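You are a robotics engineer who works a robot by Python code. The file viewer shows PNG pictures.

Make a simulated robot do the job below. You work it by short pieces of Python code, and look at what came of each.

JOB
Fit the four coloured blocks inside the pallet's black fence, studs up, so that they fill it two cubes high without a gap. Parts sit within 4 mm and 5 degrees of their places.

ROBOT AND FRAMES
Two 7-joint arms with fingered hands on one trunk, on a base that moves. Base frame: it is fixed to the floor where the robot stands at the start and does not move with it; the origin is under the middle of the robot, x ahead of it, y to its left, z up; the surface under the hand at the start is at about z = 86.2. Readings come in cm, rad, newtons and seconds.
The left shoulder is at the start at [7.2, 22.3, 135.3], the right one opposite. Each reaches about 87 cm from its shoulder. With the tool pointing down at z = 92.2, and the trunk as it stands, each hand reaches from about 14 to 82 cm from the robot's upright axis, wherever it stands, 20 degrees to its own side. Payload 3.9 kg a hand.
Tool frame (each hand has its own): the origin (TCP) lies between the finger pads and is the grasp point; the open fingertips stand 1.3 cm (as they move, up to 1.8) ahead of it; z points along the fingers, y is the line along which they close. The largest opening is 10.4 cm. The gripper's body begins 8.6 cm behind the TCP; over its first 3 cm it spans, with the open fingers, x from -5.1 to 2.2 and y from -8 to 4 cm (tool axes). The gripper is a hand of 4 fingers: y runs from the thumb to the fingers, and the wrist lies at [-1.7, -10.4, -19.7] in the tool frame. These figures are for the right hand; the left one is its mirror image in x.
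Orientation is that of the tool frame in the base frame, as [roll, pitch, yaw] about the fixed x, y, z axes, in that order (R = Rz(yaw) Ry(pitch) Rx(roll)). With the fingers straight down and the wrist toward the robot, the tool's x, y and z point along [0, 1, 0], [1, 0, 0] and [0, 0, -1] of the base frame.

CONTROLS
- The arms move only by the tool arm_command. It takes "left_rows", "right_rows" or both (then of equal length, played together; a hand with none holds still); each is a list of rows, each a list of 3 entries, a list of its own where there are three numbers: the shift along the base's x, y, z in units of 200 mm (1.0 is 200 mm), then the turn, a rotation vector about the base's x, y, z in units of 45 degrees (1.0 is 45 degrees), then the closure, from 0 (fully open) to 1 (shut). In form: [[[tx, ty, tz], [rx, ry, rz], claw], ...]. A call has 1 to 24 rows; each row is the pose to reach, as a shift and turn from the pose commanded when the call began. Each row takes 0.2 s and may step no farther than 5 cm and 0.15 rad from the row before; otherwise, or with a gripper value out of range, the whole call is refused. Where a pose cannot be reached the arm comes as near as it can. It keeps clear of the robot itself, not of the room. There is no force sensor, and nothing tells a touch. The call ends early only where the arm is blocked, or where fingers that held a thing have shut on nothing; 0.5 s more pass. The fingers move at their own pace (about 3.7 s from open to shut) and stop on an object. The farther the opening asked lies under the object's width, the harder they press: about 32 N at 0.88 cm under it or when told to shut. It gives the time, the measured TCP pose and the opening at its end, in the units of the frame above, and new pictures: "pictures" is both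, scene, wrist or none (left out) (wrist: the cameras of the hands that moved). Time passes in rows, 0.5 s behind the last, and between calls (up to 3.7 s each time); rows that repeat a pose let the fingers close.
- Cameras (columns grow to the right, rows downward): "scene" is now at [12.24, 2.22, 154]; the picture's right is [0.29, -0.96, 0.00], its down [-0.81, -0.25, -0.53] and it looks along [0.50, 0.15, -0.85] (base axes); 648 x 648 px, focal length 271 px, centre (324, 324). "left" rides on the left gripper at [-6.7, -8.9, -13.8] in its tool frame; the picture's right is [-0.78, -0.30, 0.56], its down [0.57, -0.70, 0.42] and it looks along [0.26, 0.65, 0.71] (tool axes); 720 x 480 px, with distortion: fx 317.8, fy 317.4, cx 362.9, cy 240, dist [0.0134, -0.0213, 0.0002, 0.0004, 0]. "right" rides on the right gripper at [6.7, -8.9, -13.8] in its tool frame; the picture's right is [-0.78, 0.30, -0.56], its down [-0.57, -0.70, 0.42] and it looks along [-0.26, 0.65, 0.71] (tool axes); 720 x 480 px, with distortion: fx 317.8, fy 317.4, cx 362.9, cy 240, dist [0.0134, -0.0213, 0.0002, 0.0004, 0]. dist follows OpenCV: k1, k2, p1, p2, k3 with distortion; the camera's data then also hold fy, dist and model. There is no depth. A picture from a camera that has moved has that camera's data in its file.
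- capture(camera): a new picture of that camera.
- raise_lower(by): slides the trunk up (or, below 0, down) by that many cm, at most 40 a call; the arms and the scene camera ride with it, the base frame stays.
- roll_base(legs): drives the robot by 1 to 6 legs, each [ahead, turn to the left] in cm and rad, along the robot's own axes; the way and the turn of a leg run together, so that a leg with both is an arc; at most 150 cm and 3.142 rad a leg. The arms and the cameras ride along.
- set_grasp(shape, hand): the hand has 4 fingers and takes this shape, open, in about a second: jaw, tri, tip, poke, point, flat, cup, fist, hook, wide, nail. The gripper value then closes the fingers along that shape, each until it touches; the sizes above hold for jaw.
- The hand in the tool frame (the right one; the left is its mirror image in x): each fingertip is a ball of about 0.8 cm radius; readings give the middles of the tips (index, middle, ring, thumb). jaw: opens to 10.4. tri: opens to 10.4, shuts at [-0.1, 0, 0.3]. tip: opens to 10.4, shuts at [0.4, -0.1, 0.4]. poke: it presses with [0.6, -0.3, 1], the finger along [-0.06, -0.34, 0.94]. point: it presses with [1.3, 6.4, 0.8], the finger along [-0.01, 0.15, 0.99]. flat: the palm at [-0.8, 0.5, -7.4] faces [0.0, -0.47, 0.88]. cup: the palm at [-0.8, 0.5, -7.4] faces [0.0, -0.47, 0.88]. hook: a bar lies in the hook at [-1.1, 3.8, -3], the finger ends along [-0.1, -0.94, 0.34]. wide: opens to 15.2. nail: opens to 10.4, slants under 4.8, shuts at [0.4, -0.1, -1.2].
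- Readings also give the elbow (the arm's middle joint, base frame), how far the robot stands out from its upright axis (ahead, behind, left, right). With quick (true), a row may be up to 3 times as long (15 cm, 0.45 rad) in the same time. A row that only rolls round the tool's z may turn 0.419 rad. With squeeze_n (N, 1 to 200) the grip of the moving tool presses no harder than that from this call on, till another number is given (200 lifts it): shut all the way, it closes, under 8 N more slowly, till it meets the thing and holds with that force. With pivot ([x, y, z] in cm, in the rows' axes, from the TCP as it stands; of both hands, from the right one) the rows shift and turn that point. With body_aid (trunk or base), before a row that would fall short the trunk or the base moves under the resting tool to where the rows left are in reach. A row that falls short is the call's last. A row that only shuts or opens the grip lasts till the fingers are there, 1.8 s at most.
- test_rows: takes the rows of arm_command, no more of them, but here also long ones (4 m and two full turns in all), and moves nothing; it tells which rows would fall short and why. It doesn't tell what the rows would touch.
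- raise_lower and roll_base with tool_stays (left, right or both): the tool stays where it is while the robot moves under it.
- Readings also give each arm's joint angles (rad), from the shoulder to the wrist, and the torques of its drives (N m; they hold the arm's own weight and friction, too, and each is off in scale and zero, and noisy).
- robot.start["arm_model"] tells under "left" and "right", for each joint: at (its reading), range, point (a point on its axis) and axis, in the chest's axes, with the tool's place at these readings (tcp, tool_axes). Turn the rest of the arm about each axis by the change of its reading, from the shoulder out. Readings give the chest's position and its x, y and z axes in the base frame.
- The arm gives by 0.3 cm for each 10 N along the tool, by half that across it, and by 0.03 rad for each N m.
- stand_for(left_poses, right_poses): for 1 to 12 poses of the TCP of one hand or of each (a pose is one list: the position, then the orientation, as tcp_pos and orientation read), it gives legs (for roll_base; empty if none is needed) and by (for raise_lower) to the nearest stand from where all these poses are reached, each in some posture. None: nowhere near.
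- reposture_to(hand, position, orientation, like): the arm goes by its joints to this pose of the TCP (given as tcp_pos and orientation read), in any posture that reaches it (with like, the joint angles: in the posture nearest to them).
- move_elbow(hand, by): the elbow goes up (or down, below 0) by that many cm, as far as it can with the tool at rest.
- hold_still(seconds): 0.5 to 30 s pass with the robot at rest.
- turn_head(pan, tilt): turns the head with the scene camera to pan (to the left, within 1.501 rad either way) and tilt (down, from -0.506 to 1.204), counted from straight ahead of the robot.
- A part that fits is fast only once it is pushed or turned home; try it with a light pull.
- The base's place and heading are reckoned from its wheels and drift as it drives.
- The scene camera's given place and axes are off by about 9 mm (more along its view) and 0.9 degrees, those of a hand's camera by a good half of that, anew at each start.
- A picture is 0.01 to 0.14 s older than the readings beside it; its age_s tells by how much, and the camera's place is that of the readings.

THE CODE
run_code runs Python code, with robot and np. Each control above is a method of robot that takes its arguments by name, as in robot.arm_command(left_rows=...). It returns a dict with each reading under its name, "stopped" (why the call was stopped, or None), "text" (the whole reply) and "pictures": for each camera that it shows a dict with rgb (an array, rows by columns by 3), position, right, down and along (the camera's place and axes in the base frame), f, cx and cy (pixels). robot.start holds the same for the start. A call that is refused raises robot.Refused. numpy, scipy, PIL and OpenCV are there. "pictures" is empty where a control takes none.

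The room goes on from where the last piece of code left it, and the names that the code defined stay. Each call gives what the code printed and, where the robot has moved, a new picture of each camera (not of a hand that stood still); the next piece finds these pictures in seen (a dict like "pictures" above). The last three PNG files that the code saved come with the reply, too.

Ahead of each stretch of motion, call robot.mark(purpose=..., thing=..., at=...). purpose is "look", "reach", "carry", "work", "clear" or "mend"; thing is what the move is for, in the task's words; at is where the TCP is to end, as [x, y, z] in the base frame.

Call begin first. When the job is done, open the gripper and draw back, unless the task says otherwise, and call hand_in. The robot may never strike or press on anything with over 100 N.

Request:
begin()

```text
The code runs in /workdir/runs/start0.
time_s: 0.0
left_tcp_pos: [43.37, 28.9, 115.29]
left_orientation: [3.141, 0.0, 1.57]
left_grip_width: 10.39
left_shape: jaw
left_fingertips: [[-1.21, 5.91, 0.33], [1.17, 5.92, 0.41], [3.54, 5.99, 0.06], [0.04, -5.99, 0.09]]
left_joint angles: [0.105, 0.075, 0.103, 2.508, 0.108, -1.969, 0.017]
left_joint torques: [5.68, 3.42, 1.54, 4.39, -0.24, 0.54, 0.1]
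left_elbow: [13.03, 24.65, 107.09]
right_tcp_pos: [54.27, -1.54, 110.17]
right_orientation: [3.14, 0.0, 1.57]
right_grip_width: 10.39
right_shape: jaw
right_fingertips: [[1.22, 5.89, 0.31], [-1.13, 6.04, 0.33], [-3.48, 5.92, -0.01], [0.08, -5.98, 0.07]]
right_joint angles: [0.44, 0.072, -0.621, 1.923, -0.115, -1.733, 0.723]
right_joint torques: [11.53, -2.89, 1.6, 7.74, -0.99, 0.71, 0.25]
right_elbow: [21.87, -21.34, 109.77]
trunk travel left (down, up): [-80.6, 13.4]
robot x, y, heading: [0.16, -0.19, 0.004]
stands out: [62.0, 23.5, 34.0, 29.2]
chest position: [0.02, 0.06, 135.36]
chest axes: [[1.0, 0.0, -0.0001], [0.0, 1.0, -0.0001], [0.0001, 0.0001, 1.0]]
head pan, tilt: [0.298, 1.016]
at 0 s; pictures: scene, right, left
```

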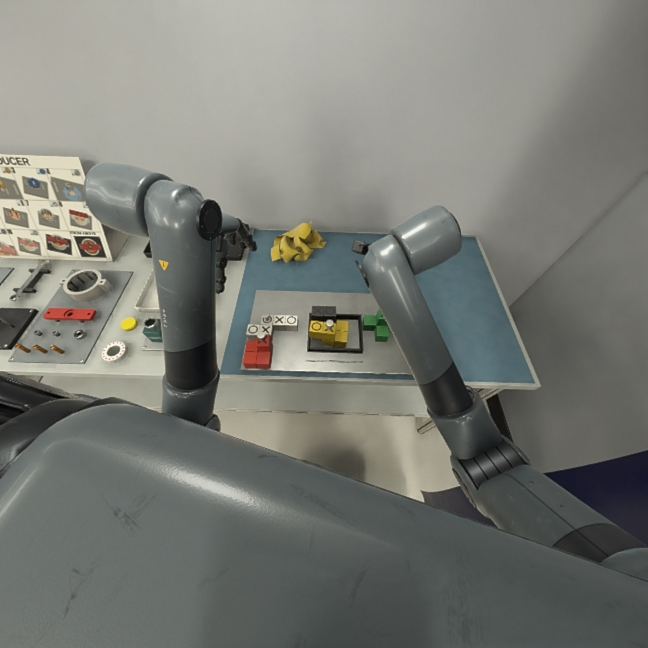

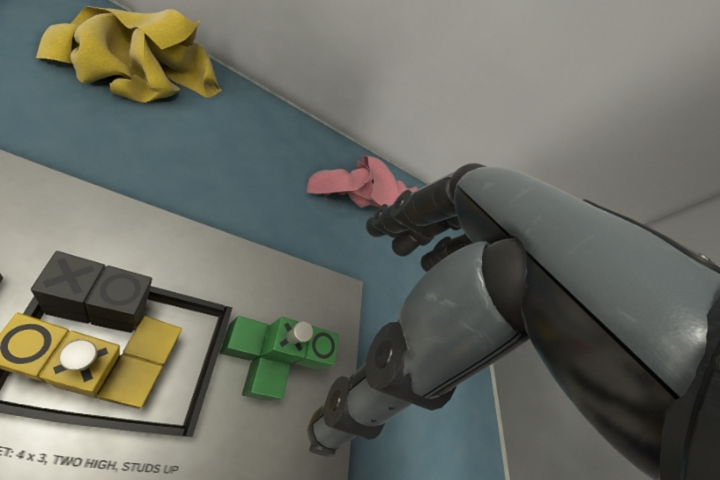

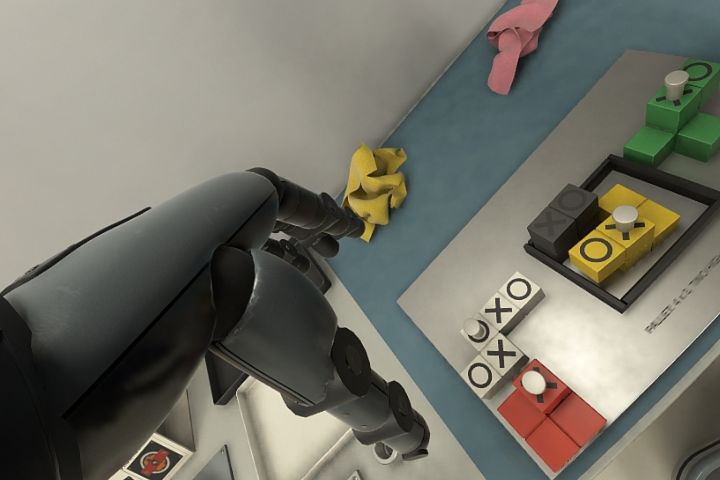

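```python
import cv2, json
from PIL import Image
S=robot.start
print(S.keys())
for k,p in S['pictures'].items():
    print(k,{a:(b if a!='rgb' else b.shape) for a,b in p.items()})
def crop(p,box,s,name):
    im=Image.fromarray(p['rgb']).crop(box)
    im=im.resize((int(im.width*s),int(im.height*s)),Image.BICUBIC); im.save(name)
P0=S['pictures']
crop(P0['scene'],(230,280,410,390),6,'a.png')
crop(P0['right'],(0,230,360,480),3,'b.png')
crop(P0['left'],(440,30,720,480),2.5,'c.png')
print(S['arm_model'])
```

```text
dict_keys(['stopped', 'text', 'time_s', 'left_tcp_pos', 'left_orientation', 'left_grip_width', 'left_shape', 'left_fingertips', 'left_joint angles', 'left_joint torques', 'left_elbow', 'right_tcp_pos', 'right_orientation', 'right_grip_width', 'right_shape', 'right_fingertips', 'right_joint angles', 'right_joint torques', 'right_elbow', 'trunk travel left (down, up)', 'robot x, y, heading', 'stands out', 'chest position', 'chest axes', 'head pan, tilt', 'pictures', 'arm_model'])
scene {'position': array([ 12.24,   2.22, 154.  ]), 'right': array([ 0.2938, -0.9559,  0.    ]), 'down': array([-0.8124, -0.2497, -0.527 ]), 'along': array([ 0.5037,  0.1548, -0.8499]), 'f': 271.3, 'cx': 324.0, 'cy': 324.0, 'age_s': 0.028, 'rgb': (648, 648, 3)}
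right {'position': array([ 45.56,   5.11, 123.97]), 'right': array([ 0.2967, -0.7767,  0.5556]), 'down': array([-0.7018, -0.572 , -0.4247]), 'along': array([ 0.6477, -0.264 , -0.7147]), 'f': 317.8, 'cx': 362.9, 'cy': 240.0, 'fy': 317.4, 'dist': array([ 0.0134, -0.0213,  0.0002,  0.0004,  0.    ]), 'model': 'radial', 'age_s': 0.039, 'rgb': (480, 720, 3)}
left {'position': array([ 34.51,  22.06, 129.12]), 'right': array([-0.296 , -0.7767, -0.556 ]), 'down': array([-0.701 ,  0.572 , -0.4259]), 'along': array([ 0.6488,  0.2637, -0.7138]), 'f': 317.8, 'cx': 362.9, 'cy': 240.0, 'fy': 317.4, 'dist': array([ 0.0134, -0.0213,  0.0002,  0.0004,  0.    ]), 'model': 'radial', 'age_s': 0.025, 'rgb': (480, 720, 3)}
{'left': {'at': [0.10542, 0.07453, 0.10367, 2.50891, 0.10838, -1.96803, 0.01745], 'range': [[-1.15192, 2.96706], [-0.40143, 2.56563], [-2.56563, 2.56563], [0.03491, 2.51327], [-2.86234, 2.86234], [-2.00713, 2.00713], [-3.00197, 3.00197]], 'point': [[6.98, 15.34, 0.01], [7.2, 22.29, 0.02], [8.09, 22.93, -8.59], [13.12, 24.62, -28.34], [21.17, 24.74, -20.41], [32.93, 30.52, -0.33], [36.24, 30.52, -4.72]], 'axis': [[0.0, -0.9553, -0.2956], [0.9944, -0.0311, 0.1006], [-0.1027, -0.0729, 0.992], [0.0795, -0.9947, -0.0649], [-0.5035, 0.0161, -0.8638], [-0.0141, -0.9998, -0.0105], [-0.6018, 0.0001, 0.7987]], 'slides': [False, False, False, False, False, False, False], 'tcp': [43.37, 28.84, -19.98], 'tool_axes': [[0.0001, 1.0, -0.0001], [1.0, -0.0001, -0.0001], [-0.0001, -0.0001, -1.0]]}, 'right': {'at': [0.44052, 0.07226, -0.62169, 1.92388, -0.11572, -1.73329, 0.72309], 'range': [[-1.15192, 2.96706], [-0.40143, 2.56563], [-2.56563, 2.56563], [0.03491, 2.51327], [-2.86234, 2.86234], [-2.00713, 2.00713], [-3.00197, 3.00197]], 'point': [[6.98, -15.36, 0.01], [7.86, -22.26, 0.19], [11.46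, -22.64, -7.69], [21.9, -21.52, -25.25], [29.14, -13.82, -21.24], [43.83, -3.3, -5.48], [47.14, -3.3, -9.87]], 'axis': [[0.0, -0.9554, 0.2955], [-0.9044, -0.126, -0.4076], [0.4156, -0.0446, -0.9085], [0.605, -0.7322, 0.3128], [0.4935, 0.6531, 0.5744], [0.5289, -0.7496, 0.3979], [0.6015, 0.0003, -0.7988]], 'slides': [False, False, False, False, False, False, False], 'tcp': [54.27, -1.61, -25.13], 'tool_axes': [[-0.0004, 1.0, 0.0001], [1.0, 0.0004, -0.0003], [-0.0003, 0.0001, -1.0]]}}
at 0 s; pictures: a.png, b.png, c.png
```

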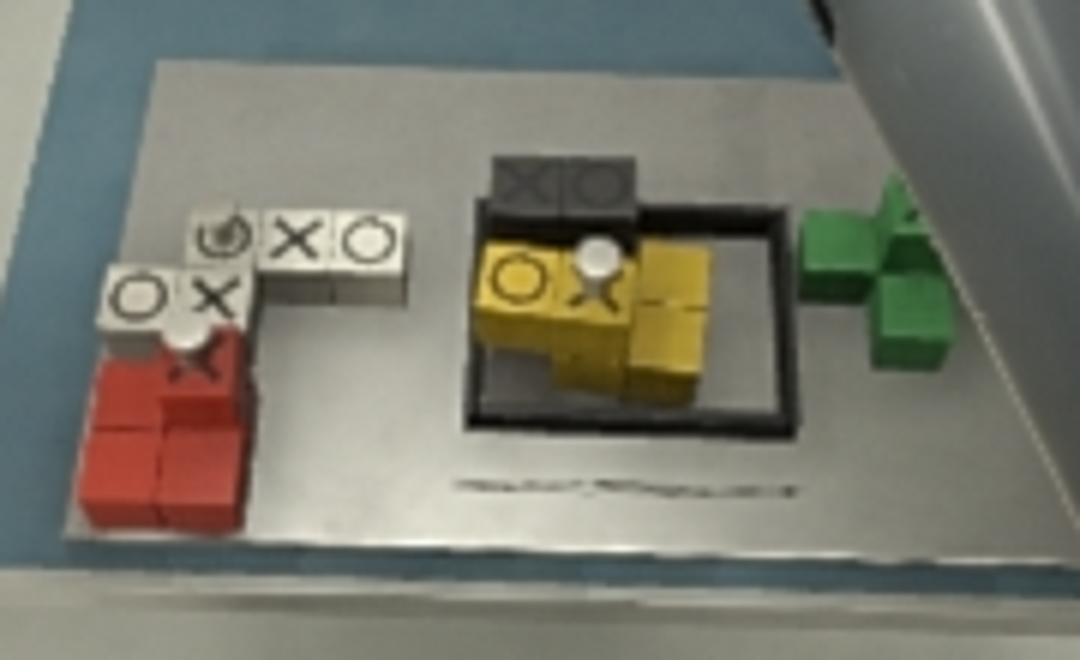

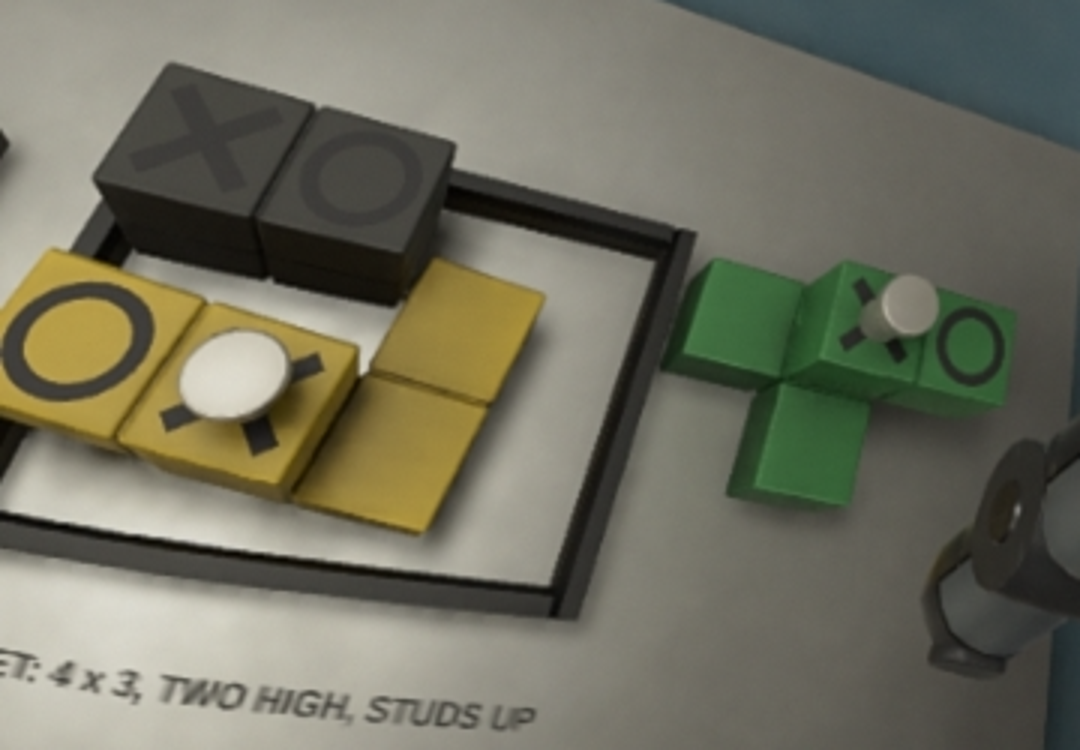

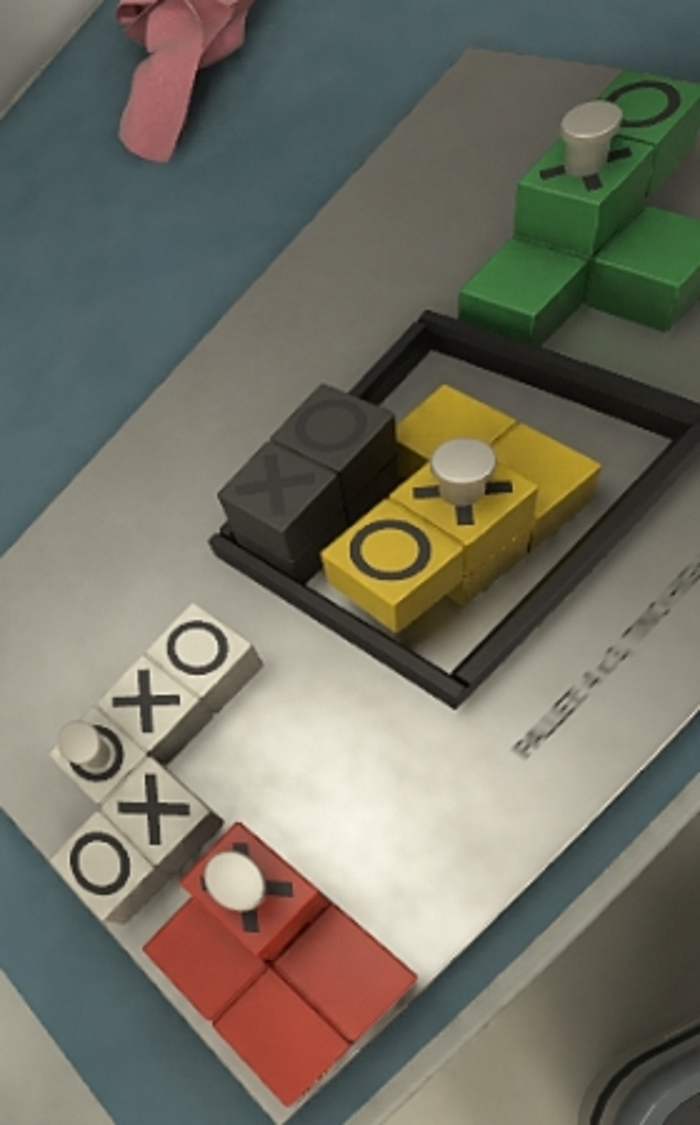

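```python
import itertools
# cells (c, r, level): c to the right, r toward the robot
pcs={'yellow':[(1,0,1),(0,0,1),(1,0,0),(2,0,0),(2,-1,0)],
'green':[(1,0,1),(2,0,1),(0,0,0),(1,0,0),(1,1,0)],
'red':[(1,0,1),(0,0,0),(1,0,0),(0,1,0),(1,1,0)],
'white':[(1,0,1),(2,0,1),(3,0,1),(1,1,1),(0,1,1)]}
dark={(0,0,0),(1,0,0),(0,0,1),(1,0,1)}
def placements(cs):
    out=[]
    c0=cs[0]
    rel=[(c-c0[0],r-c0[1],l) for c,r,l in cs]
    for k in range(4):  # k quarter turns counterclockwise seen from above
        for dl in (0,-1):
          for a in range(4):
            for b in range(3):
                cells=[(a+c,b+r,l+dl) for c,r,l in rel]
                if all(0<=c<4 and 0<=r<3 and l>=0 and (c,r,l) not in dark for c,r,l in cells): out.append((k,(a,b),cells))
        rel=[(r,-c,l) for c,r,l in rel]
    return out
PL={k:placements(v) for k,v in pcs.items()}
for combo in itertools.product(*PL.values()):
    if len(set(sum([c[2] for c in combo],[])))==20:
        for n,c in zip(PL,combo): print(n,c)
        print()
from PIL import ImageDraw
def gcrop(p,box,s,name,step=10,gamma=1.0,pts=None,lines=None):
    a=p['rgb']
    if gamma!=1: a=(255*(a/255.)**gamma).astype(np.uint8)
    im=Image.fromarray(a).crop(box)
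    im=im.resize((int(im.width*s),int(im.height*s)),Image.BICUBIC)
    d=ImageDraw.Draw(im)
    T=lambda u,v:((u-box[0]+0.5)*s,(v-box[1]+0.5)*s)
    if step:
        for u in range((box[0]//step+1)*step,box[2],step):
            x=T(u,0)[0]; d.line([x,0,x,8],fill=(255,0,255)); d.text((x-8,9),str(u),fill=(255,0,255))
        for v in range((box[1]//step+1)*step,box[3],step):
            y=T(0,v)[1]; d.line([0,y,8,y],fill=(255,0,255)); d.text((10,y-5),str(v),fill=(255,0,255))
    if pts is not None:
        for u,v in pts:
            x,y=T(u,v); d.ellipse([x-2,y-2,x+2,y+2],fill=(0,255,255))
    if lines is not None:
        for (a,b) in lines:
            d.line([*T(*a),*T(*b)],fill=(0,255,255))
    im.save(name)
gcrop(P0['right'],(0,240,240,450),5,'a.png',gamma=0.6)
gcrop(P0['left'],(515,145,720,325),6,'b.png',gamma=0.6)
gcrop(P0['left'],(450,260,620,480),5,'c.png',gamma=0.9)
```

```text
yellow (1, (3, 1), [(3, 1, 1), (3, 2, 1), (3, 1, 0), (3, 0, 0), (2, 0, 0)])
green (2, (2, 2), [(2, 2, 1), (1, 2, 1), (3, 2, 0), (2, 2, 0), (2, 1, 0)])
red (2, (0, 2), [(0, 2, 1), (1, 2, 0), (0, 2, 0), (1, 1, 0), (0, 1, 0)])
white (2, (2, 1), [(2, 1, 1), (1, 1, 1), (0, 1, 1), (2, 0, 1), (3, 0, 1)])
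at 0 s; pictures: a.png, b.png, c.png
```

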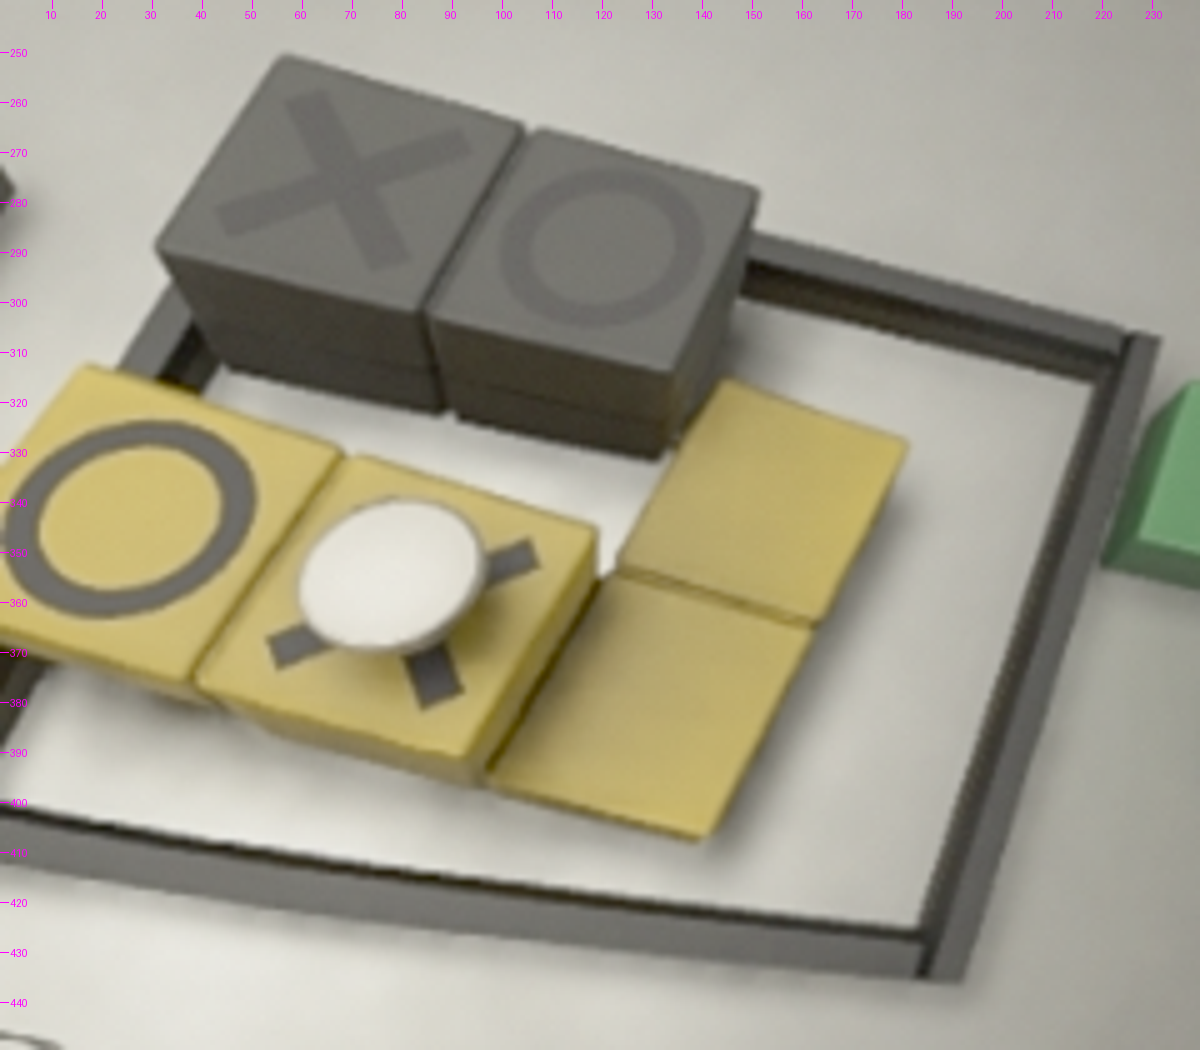

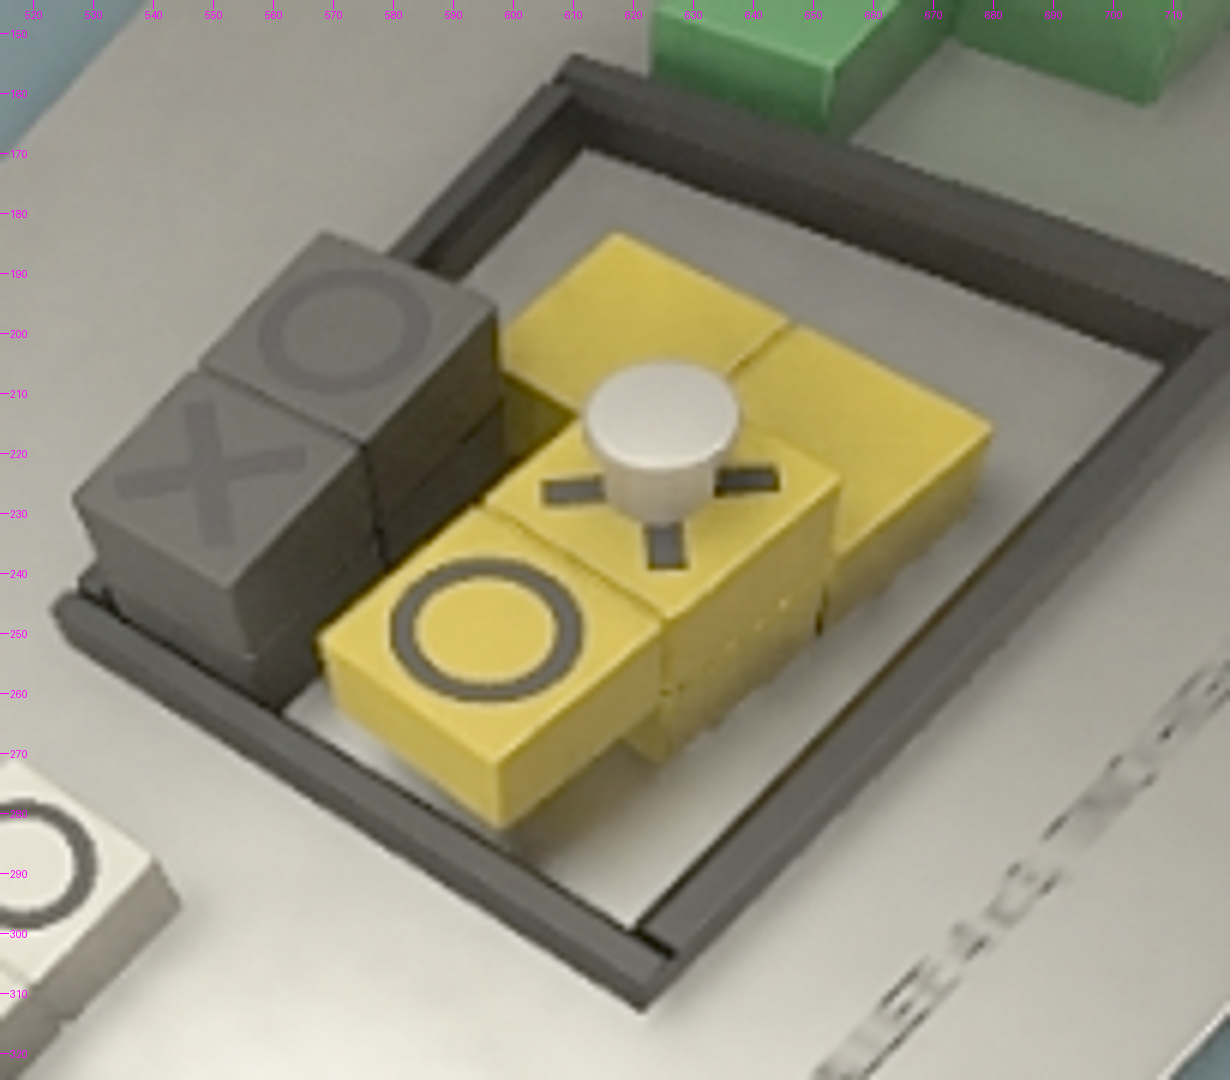

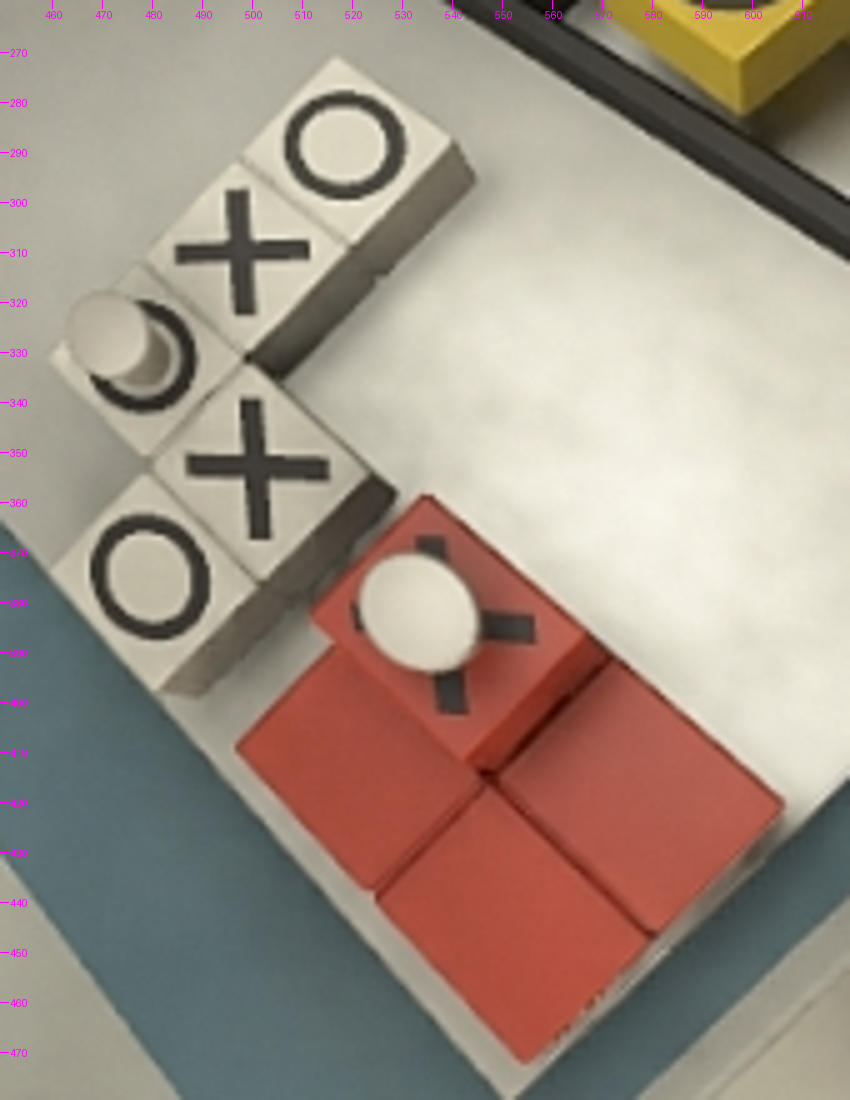

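```python
gcrop(P0['right'],(210,300,350,410),8,'a.png',gamma=0.8)
gcrop(P0['left'],(610,45,720,175),8,'b.png',gamma=0.8)
gcrop(P0['scene'],(235,295,395,380),8,'c.png',gamma=0.8)
```

```text
at 0 s; pictures: a.png, b.png, c.png
```

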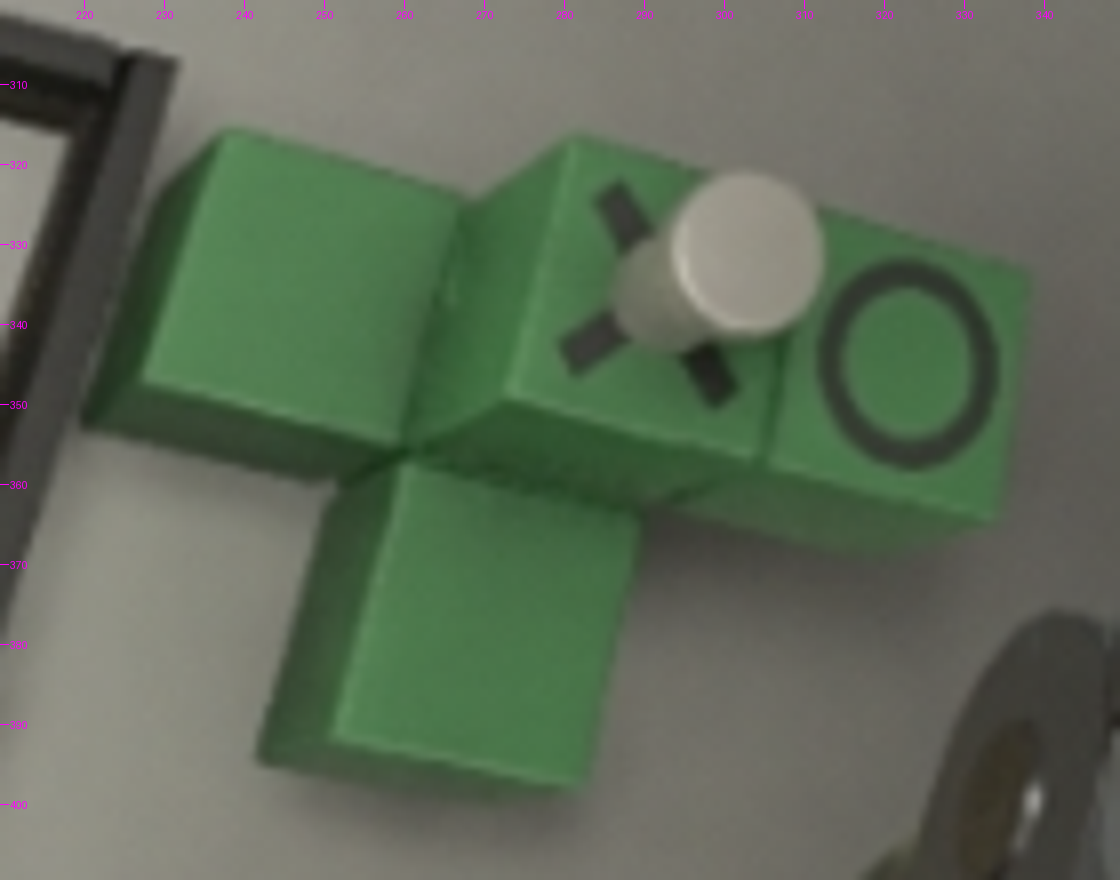

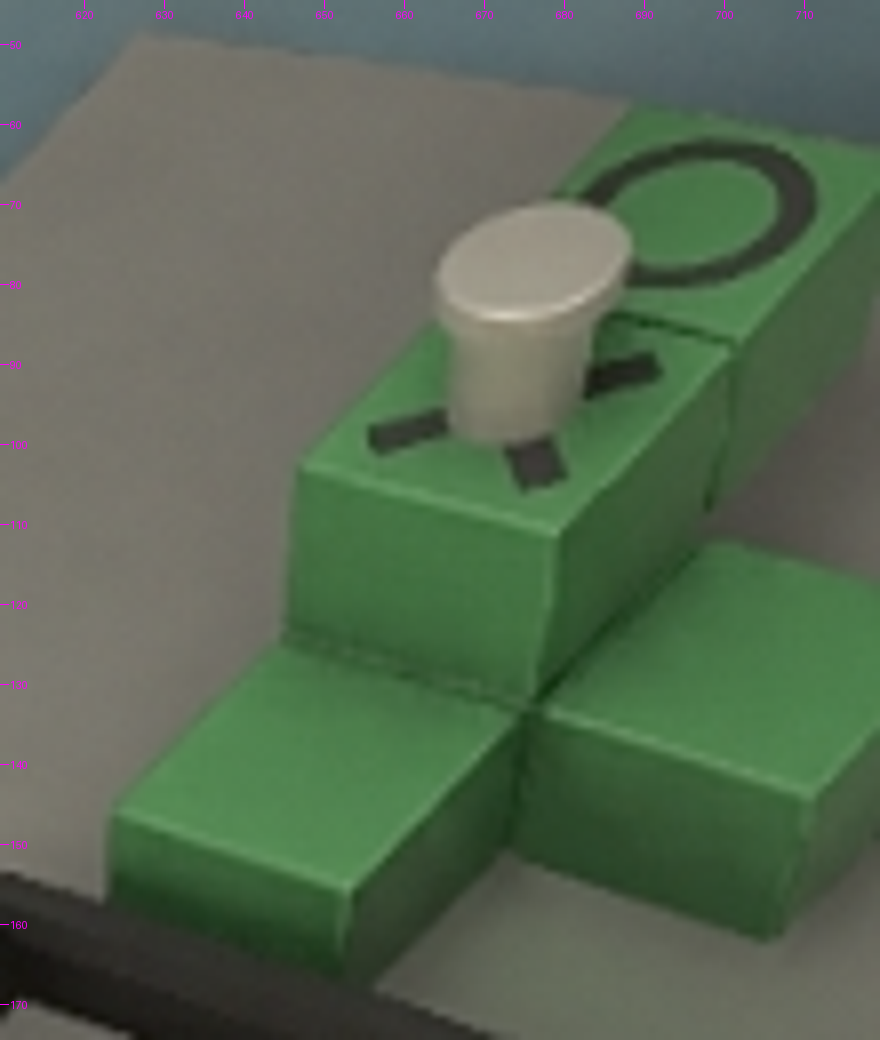

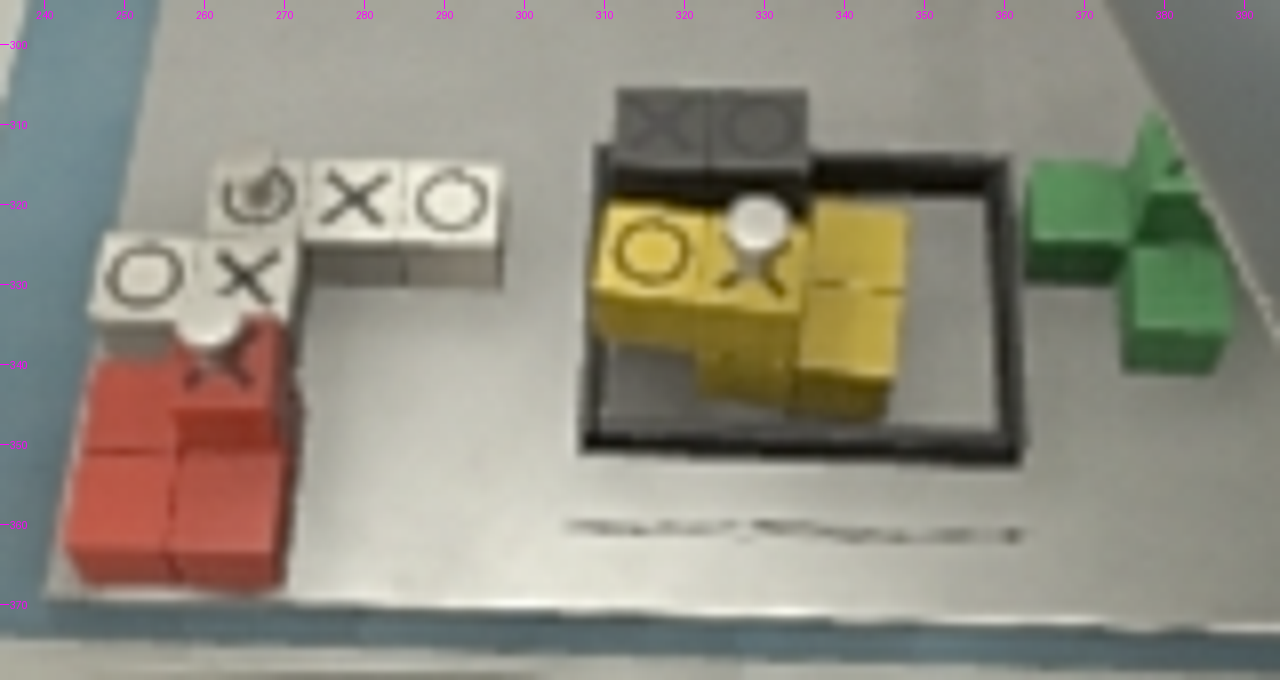

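```python
from scipy.spatial.transform import Rotation as Rot
from scipy.optimize import least_squares
np.set_printoptions(precision=3,suppress=True,linewidth=150)
def camR(p):
    M=np.array([p['right'],p['down'],p['along']]).T
    u,_,vt=np.linalg.svd(M); return u@vt
def campose(p,e=None):
    R=camR(p); t=np.array(p['position'],float)
    if e is not None:
        t=t+R@e[:3]; R=R@Rot.from_rotvec(e[3:6]).as_matrix()
    return R,t
def proj(p,X,e=None):
    R,t=campose(p,e)
    q=(np.atleast_2d(X)-t)@R
    x=q[:,0]/q[:,2]; y=q[:,1]/q[:,2]
    if 'dist' in p:
        k1,k2,p1,p2,k3=p['dist']; r2=x*x+y*y
        rr=np.minimum(r2,2.2)
        g=1+k1*rr+k2*rr*rr
        x,y=x*g+2*p1*x*y+p2*(r2+2*x*x), y*g+p1*(r2+2*y*y)+2*p2*x*y
    return np.c_[p['f']*x+p['cx'],p.get('fy',p['f'])*y+p['cy']]
def ray(p,uv,e=None):
    R,t=campose(p,e)
    K=np.array([[p['f'],0,p['cx']],[0,p.get('fy',p['f']),p['cy']],[0,0,1]])
    xy=cv2.undistortPoints(np.array([[uv]],float),K,np.array(p.get('dist',np.zeros(5)),float))[0,0]
    d=R@np.r_[xy,1]; return t,d/np.linalg.norm(d)
def onz(p,uv,z,e=None):
    t,d=ray(p,uv,e); return t+d*(z-t[2])/d[2]
obs=[]
def add(cam,o,s,thing,L):
    for c,(x,y) in L: obs.append((cam,thing,c,(o[0]+x/s-0.5,o[1]+y/s-0.5)))
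add('right',(0,240),5,'dark',[((-.5,-.5,2),(283,52)),((1.5,-.5,2),(762,188)),((1.5,.5,2),(672,372)),((-.5,.5,2),(155,245)),((1.5,.5,0),(660,462)),((-.5,.5,0),(232,370)),((0,0,2),(347,180)),((1,0,2),(603,248))])
add('right',(0,240),5,'yellow',[((-1.5,-.5,2),(85,362)),((.5,-.5,2),(598,527)),((.5,.5,2),(468,757)),((.5,-1.5,1),(725,378)),((1.5,-1.5,1),(908,440)),((1.5,.5,1),(705,840)),((-1,0,2),(131,519)),('s',(392,573))])
add('left',(515,145),6,'dark',[((-.5,-.5,2),(72,497)),((1.5,-.5,2),(325,230)),((1.5,.5,2),(497,308)),((-.5,.5,2),(230,592)),((0,0,2),(210,473)),((1,0,2),(345,331))])
add('left',(515,145),6,'yellow',[((-1.5,-.5,2),(318,640)),((-1.5,.5,2),(497,763)),((.5,.5,2),(840,478)),((1.5,-1.5,1),(617,232)),((1.5,.5,1),(993,427)),((-1.5,.5,1),(500,830)),((-.5,.5,0),(660,767)),((-1,0,2),(487,630)),('s',(662,413))])
add('left',(450,260),5,'white',[((2,0,1),(345,145)),((1,0,1),(242,252)),((0,0,1),(142,356)),((0,1,1),(256,468)),((-1,1,1),(150,577)),((2.5,-.5,1),(335,55)),((2.5,.5,1),(455,140)),((2.5,.5,0),(478,180)),((-1.5,1.5,1),(158,692)),((.5,1.5,1),(370,470)),((.5,1.5,0),(398,494)),('s',(107,333))])
add('left',(450,260),5,'red',[((.5,-.5,2),(427,493)),((.5,.5,2),(587,632)),((-.5,.5,2),(467,765)),((-.5,-.5,2),(309,615)),((-1.5,-.5,1),(235,746)),((-1.5,1.5,1),(526,1065)),((.5,1.5,1),(786,803)),('s',(420,612))])
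add('right',(210,300),8,'green',[((-1.5,-.5,1),(226,126)),((-1.5,.5,1),(142,378)),((-1.5,.5,0),(80,425)),((-.5,-.5,2),(572,133)),((-.5,.5,2),(506,397)),((1.5,-.5,2),(1033,270)),((1.5,.5,2),(997,520)),((-.5,1.5,1),(333,738)),((.5,1.5,1),(587,786)),((-.5,1.5,0),(256,762)),((1,0,2),(908,364)),('s',(748,253))])
add('left',(610,45),8,'green',[((-.5,-.5,2),(300,463)),((-.5,.5,2),(556,533)),((1.5,-.5,2),(636,100)),((-1.5,-.5,1),(110,812)),((-1.5,.5,1),(346,890)),((-.5,1.5,1),(810,797)),((-.5,1.5,0),(775,943)),((1,0,2),(695,213)),('s',(535,260))])
add('scene',(235,295),8,'dark',[((0,0,2),(662,127)),((1,0,2),(758,128)),((-.5,-.5,2),(616,88)),((1.5,-.5,2),(808,90))])
add('scene',(235,295),8,'yellow',[((-1,0,2),(653,251)),('s',(758,222)),((1.5,-1.5,1),(908,208)),((1.5,.5,1),(895,378)),((1.5,.5,0),(886,420))])
add('scene',(235,295),8,'white',[((2,0,1),(451,202)),((1,0,1),(354,199)),((0,1,1),(247,276)),((-1,1,1),(144,275))])
add('scene',(235,295),8,'red',[((-1.5,1.5,1),(66,545)),((.5,1.5,1),(277,550)),((.5,1.5,0),(283,590)),('s',(210,320)),((.5,.5,2),(272,407))])
add('scene',(235,295),8,'green',[((-1.5,-.5,1),(1037,160)),((-1.5,.5,0),(1027,283)),((-.5,1.5,0),(1123,372)),((.5,1.5,1),(1233,332))])
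names=['dark','yellow','green','red','white']; cams=['scene','left','right']
def Rz(a): return Rot.from_euler('z',a).as_matrix()
def unpack(x):
    return x[:5],{n:x[5+3*i:8+3*i] for i,n in enumerate(names)},{c:x[20+6*i:26+6*i] for i,c in enumerate(cams)}
def res(x):
    (a,h,z0,sh,g),ps,es=unpack(x); r=[]
    for cam,th,c,uv in obs:
        L=np.array([0,0,(1 if th=='white' else 2)*h+sh]) if c=='s' else np.array([-c[1]*a,-c[0]*a,c[2]*h])
        X=Rz(ps[th][2])@L+[ps[th][0],ps[th][1],z0]
        r+=list((proj(P0[cam],X,es[cam])[0]-uv)/0.5)
    for c in cams:
        s=1 if c=='scene' else .55
        r+=list(es[c][:3]/(0.6*s))+list(es[c][3:]/(0.01*s))
    r+=[g,(z0-86.2)/1]
    return np.array(r)
x0=np.r_[3.5,3.5,86.2,2,0,[52,15,.3],[47,12,.3],[54,-3,.3],[38,28,.3],[46,28,.3],np.zeros(18)]
sol=least_squares(res,x0)
G,ps,es=unpack(sol.x); print(G,ps,es,sep='\n'); print(np.sqrt(np.mean(sol.fun**2)))
print(np.sqrt(np.diag(np.linalg.inv(sol.jac.T@sol.jac))))
```

```text
[ 3.341  3.318 86.805  2.516  0.   ]
{'dark': array([52.362, 14.784,  0.274]), 'yellow': array([47.94 , 10.21 ,  0.168]), 'green': array([56.914, -2.903,  0.241]), 'red': array([39.4  , 25.275,  0.295]), 'white': array([47.298, 28.036,  0.278])}
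{'scene': array([ 0.497,  0.179, -0.458,  0.003,  0.015, -0.011]), 'left': array([ 0.026, -0.145,  0.125, -0.009, -0.007,  0.009]), 'right': array([-0.287, -0.02 , -0.053, -0.003, -0.003,  0.004])}
1.002861364430063
[0.039 0.047 0.53  0.055 1.    0.296 0.238 0.005 0.267 0.235 0.004 0.337 0.302 0.005 0.238 0.276 0.005 0.269 0.297 0.005 0.41  0.423 0.469 0.006
 0.005 0.004 0.243 0.242 0.223 0.003 0.003 0.003 0.238 0.234 0.251 0.003 0.003 0.003]
at 0 s; pictures: none, as the robot has not moved
```

```python
from scipy.ndimage import map_coordinates, gaussian_filter
def tri(rs):
    A=np.zeros((3,3));b=np.zeros(3)
    for t,d in rs:
        M=np.eye(3)-np.outer(d,d);A+=M;b+=M@t
    return np.linalg.solve(A,b)
def px(o,s,xy): return (o[0]+xy[0]/s-.5,o[1]+xy[1]/s-.5)
def topal(X): return Rz(-ps['dark'][2])@(X-np.r_[ps['dark'][:2],G[2]])
R_=lambda xy:ray(P0['right'],px((0,240),5,xy),es['right']); L_=lambda xy:ray(P0['left'],px((515,145),6,xy),es['left'])
print('floor far right',topal(tri([R_((1095,383)),L_((585,150))])))
print('top outer far right',topal(tri([R_((1162,338)),L_((575,53))])))
def hit(r,z): t,d=r; return topal(t+d*(G[2]+z-t[2])/d[2])
for z in (1.6,2.0):
    print(z,'R near outer',hit(R_((962,982)),z),'R near inner',hit(R_((928,978)),z),'near wall top inner',hit(R_((915,942)),z),'near wall chamfer',hit(R_((915,930)),z-.5))
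    print('L near outer bottom',hit(L_((642,1012)),0),'far top outer',hit(R_((760,232)),z),'far top inner',hit(R_((752,258)),z),'left top outer',hit(R_((125,350)),z),hit(R_((160,370)),z))
print('left floor',hit(R_((205,385)),0),'far floor',hit(R_((745,302)),0),'right floor',hit(R_((918,925)),0))
# stud sizes
zt=G[2]+2*G[1]+G[3]
for a,b in [((672,253),(824,253)),((748,171),(748,335))]:
    print('head',np.linalg.norm(onz(P0['right'],px((210,300),8,a),zt,es['right'])-onz(P0['right'],px((210,300),8,b),zt,es['right'])))
def distaxis(r,c):
    t,d=r; n=np.cross(d,[0,0,1]); n/=np.linalg.norm(n); return (np.r_[c,0]-t)@n
for xy in [(447,390),(585,385),(435,285),(634,250)]: print(distaxis(ray(P0['left'],px((610,45),8,xy),es['left']),ps['green'][:2]))
for xy in [(606,490),(715,490),(584,420),(740,415)]: print(distaxis(L_(xy),ps['yellow'][:2]))
# plate corners
for uv in [(397,301),(627,49),(552,479)]: X=onz(P0['left'],uv,G[2],es['left']); print('plate',X,topal(X))
print(onz(P0['right'],(362,282),G[2],es['right']))
```

```text
floor far right [  1.795 -11.926  -0.123]
top outer far right [  2.472 -12.663   1.904]
1.6 R near outer [ -9.322 -12.75    1.6  ] R near inner [ -9.312 -12.186   1.6  ] near wall top inner [ -8.803 -11.798   1.6  ] near wall chamfer [ -8.618 -11.8     1.1  ]
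L near outer bottom [-9.361  2.515  0.   ] far top outer [ 2.562 -4.938  1.6  ] far top inner [ 2.033 -5.007  1.6  ] left top outer [-2.05  2.68  1.6 ] [-2.224  2.115  1.6  ]
2.0 R near outer [ -9.321 -12.688   2.   ] R near inner [ -9.311 -12.13    2.   ] near wall top inner [ -8.808 -11.746   2.   ] near wall chamfer [ -8.624 -11.749   1.5  ]
L near outer bottom [-9.361  2.515  0.   ] far top outer [ 2.429 -4.964  2.   ] far top inner [ 1.906 -5.032  2.   ] left top outer [-2.13   2.568  2.   ] [-2.302  2.009  2.   ]
left floor [-1.979  1.854  0.   ] far floor [ 1.656 -5.13   0.   ] right floor [ -8.517 -11.963   0.   ]
head 1.9027473983791228
head 1.8741990384706761
0.7318529537093519
-0.6824554706326842
0.9817144916059449
-0.9485344727716402
0.643856390324327
-0.7395636996302528
0.91824922513793
-0.9472995010019716
plate [58.301 36.961 86.805] [11.712 19.746  0.   ]
plate [ 71.875 -10.623  86.805] [ 11.92  -29.736   0.   ]
plate [32.618 29.735 86.805] [-14.968  19.73    0.   ]
[ 71.742 -10.69   86.805]
at 0 s; pictures: none, as the robot has not moved
```

```python
R0=np.array([[0,1,0],[1,0,0],[0,0,-1.]]).T
def Rt(yawdeg): return Rz(np.radians(yawdeg))@R0
st=S
def row(dp,rv,c): return [list(map(float,np.array(dp)/20)),list(map(float,np.array(rv)/(np.pi/4))),float(c)]
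spots={'red':[39.4,25.3],'white':[47.3,28],'green':[56.9,-2.9],'pal':[49,8]}
r=robot.test_rows(right_rows=[row(np.r_[spots['pal'],97]-S['right_tcp_pos'],[0,0,np.radians(a)],0) for a in range(0,200,10)])
print(r)
```

```text
{'stopped': None, 'text': 'every row is in reach\nright fingertips at the last pose, as now bent (base frame): [[43.4, 5.7, 96.7], [42.9, 8.0, 96.6], [42.6, 10.4, 97.0], [54.9, 9.0, 96.9]]', 'every row is in reach': '', 'right fingertips at the last pose, as now bent (base frame)': [[43.4, 5.7, 96.7], [42.9, 8.0, 96.6], [42.6, 10.4, 97.0], [54.9, 9.0, 96.9]], 'pictures': {}}
at 0 s; pictures: scene
```

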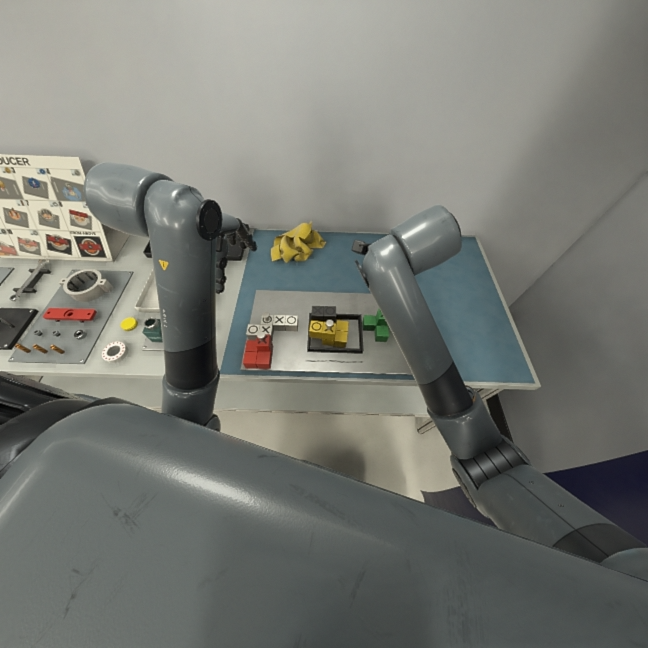

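```python
for hand in ('left','right'):
    for n,xy in spots.items():
        for sg in (1,-1):
            rows=[row(np.r_[xy,96]-S[hand+'_tcp_pos'],[0,0,np.radians(sg*a)],0) for a in range(0,300,15)]
            try:
                r=robot.test_rows(**{hand+'_rows':rows}); print(hand,n,sg,r['text'].split('fingertips')[0][:420].replace('\n',' | '))
            except Exception as e: print(hand,n,sg,e)
```

```text
left red 1 left hand would fall short: row 8, 9, 10, 11, 12, 13, 14, 15, 16, 17, 18, 19, 20 (row 8: the arm would meet the robot's body; short by 0.0 cm and 0.052 rad; another posture of the arm reaches the last pose; with body_aid the robot looks for a place from which the rows are in reach) | left 
left red -1 every row is in reach | left 
left white 1 left hand would fall short: row 9, 10, 11, 12, 13, 14, 15, 16, 17, 18, 19, 20 (row 9: the arm would meet the robot's body; short by 0.0 cm and 0.209 rad; another posture of the arm reaches the last pose; with body_aid the robot looks for a place from which the rows are in reach) | left 
left white -1 left hand would fall short: row 18, 19, 20 (row 18: joint 7 at its end (1 is at the shoulder); short by 0.3 cm and 0.279 rad; another posture of the arm reaches the last pose; with body_aid the robot looks for a place from which the rows are in reach) | left 
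left green 1 left hand would fall short: row 1, 2, 3, 4, 5, 6, 7, 8, 9, 10, 11, 12, 13, 14, 15, 16 (row 1: the arm would meet the other arm; short by 4.8 cm and 0.0 rad; another posture of the arm reaches the last pose; with body_aid the robot looks for a place from which the rows are in reach) | left 
left green -1 left hand would fall short: row 1, 2, 3, 4, 6, 11, 12, 13, 14, 15, 16, 17, 18, 19, 20 (row 1: the arm would meet the other arm; short by 4.8 cm and 0.0 rad; another posture of the arm reaches the last pose; with body_aid the robot looks for a place from which the rows are in reach) | left 
left pal 1 left hand would fall short: row 6, 7, 8, 9, 10, 11, 12, 13, 14, 15, 16, 17, 18 (row 6: the arm would meet the robot's body; short by 0.0 cm and 0.07 rad; another posture of the arm reaches the last pose; with body_aid the robot looks for a place from which the rows are in reach) | left 
left pal -1 left hand would fall short: row 13, 14, 15, 16, 17, 18, 19, 20 (row 13: the arm would meet the other arm; short by 0.1 cm and 0.105 rad; the last pose is in reach with the trunk moved by 10.0 cm; with body_aid the robot looks for a place from which the rows are in reach) | left 
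right red 1 right hand would fall short: row 1, 2, 10, 11, 12, 13, 14, 15, 16, 17, 18, 19, 20 (row 1: the arm would meet the other arm; short by 2.3 cm and 0.0 rad; no clear posture reaches the last pose from here; with body_aid the robot looks for a place from which the rows are in reach) | right 
right red -1 right hand would fall short: row 1, 2, 3, 4, 5, 6, 7, 8, 9, 10, 11, 12, 13, 14, 15, 16 (row 1: the arm would meet the other arm; short by 2.3 cm and 0.0 rad; another posture of the arm reaches the last pose; with body_aid the robot looks for a place from which the rows are in reach) | right 
right white 1 right hand would fall short: row 1, 2, 9, 10, 11, 12, 13, 14, 15, 16, 17, 18, 19, 20 (row 1: the arm would meet the robot's body; short by 3.3 cm and 0.0 rad; no clear posture reaches the last pose from here; with body_aid the robot looks for a place from which the rows are in reach) | right 
right white -1 right hand would fall short: row 1, 2, 3, 4, 5, 6, 7, 8, 9, 10, 11, 12, 13, 14, 15, 16, 17 (row 1: the arm would meet the robot's body; short by 3.3 cm and 0.0 rad; another posture of the arm reaches the last pose; with body_aid the robot looks for a place from which the rows are in reach) | right 
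right green 1 right hand would fall short: row 13, 14, 15, 16, 17, 18, 19, 20 (row 13: the arm is stretched; short by 0.2 cm and 0.279 rad; another posture of the arm reaches the last pose; with body_aid the robot looks for a place from which the rows are in reach) | right 
right green -1 right hand would fall short: row 11, 12, 13, 14, 15, 16, 17, 18, 19, 20 (row 11: joint 7 at its end (1 is at the shoulder); short by 0.1 cm and 0.279 rad; another posture of the arm reaches the last pose; with body_aid the robot looks for a place from which the rows are in reach) | right 
right pal 1 right hand would fall short: row 18, 19, 20 (row 18: joint 7 at its end (1 is at the shoulder); short by 0.2 cm and 0.14 rad; another posture of the arm reaches the last pose; with body_aid the robot looks for a place from which the rows are in reach) | right 
right pal -1 right hand would fall short: row 8, 9, 10, 11, 12, 13, 14, 15, 16, 17, 18, 19, 20 (row 8: joint 6, 7 at its end (1 is at the shoulder); short by 0.1 cm and 0.192 rad; another posture of the arm reaches the last pose; with body_aid the robot looks for a place from which the rows are in reach) | right
at 0 s; pictures: scene
```

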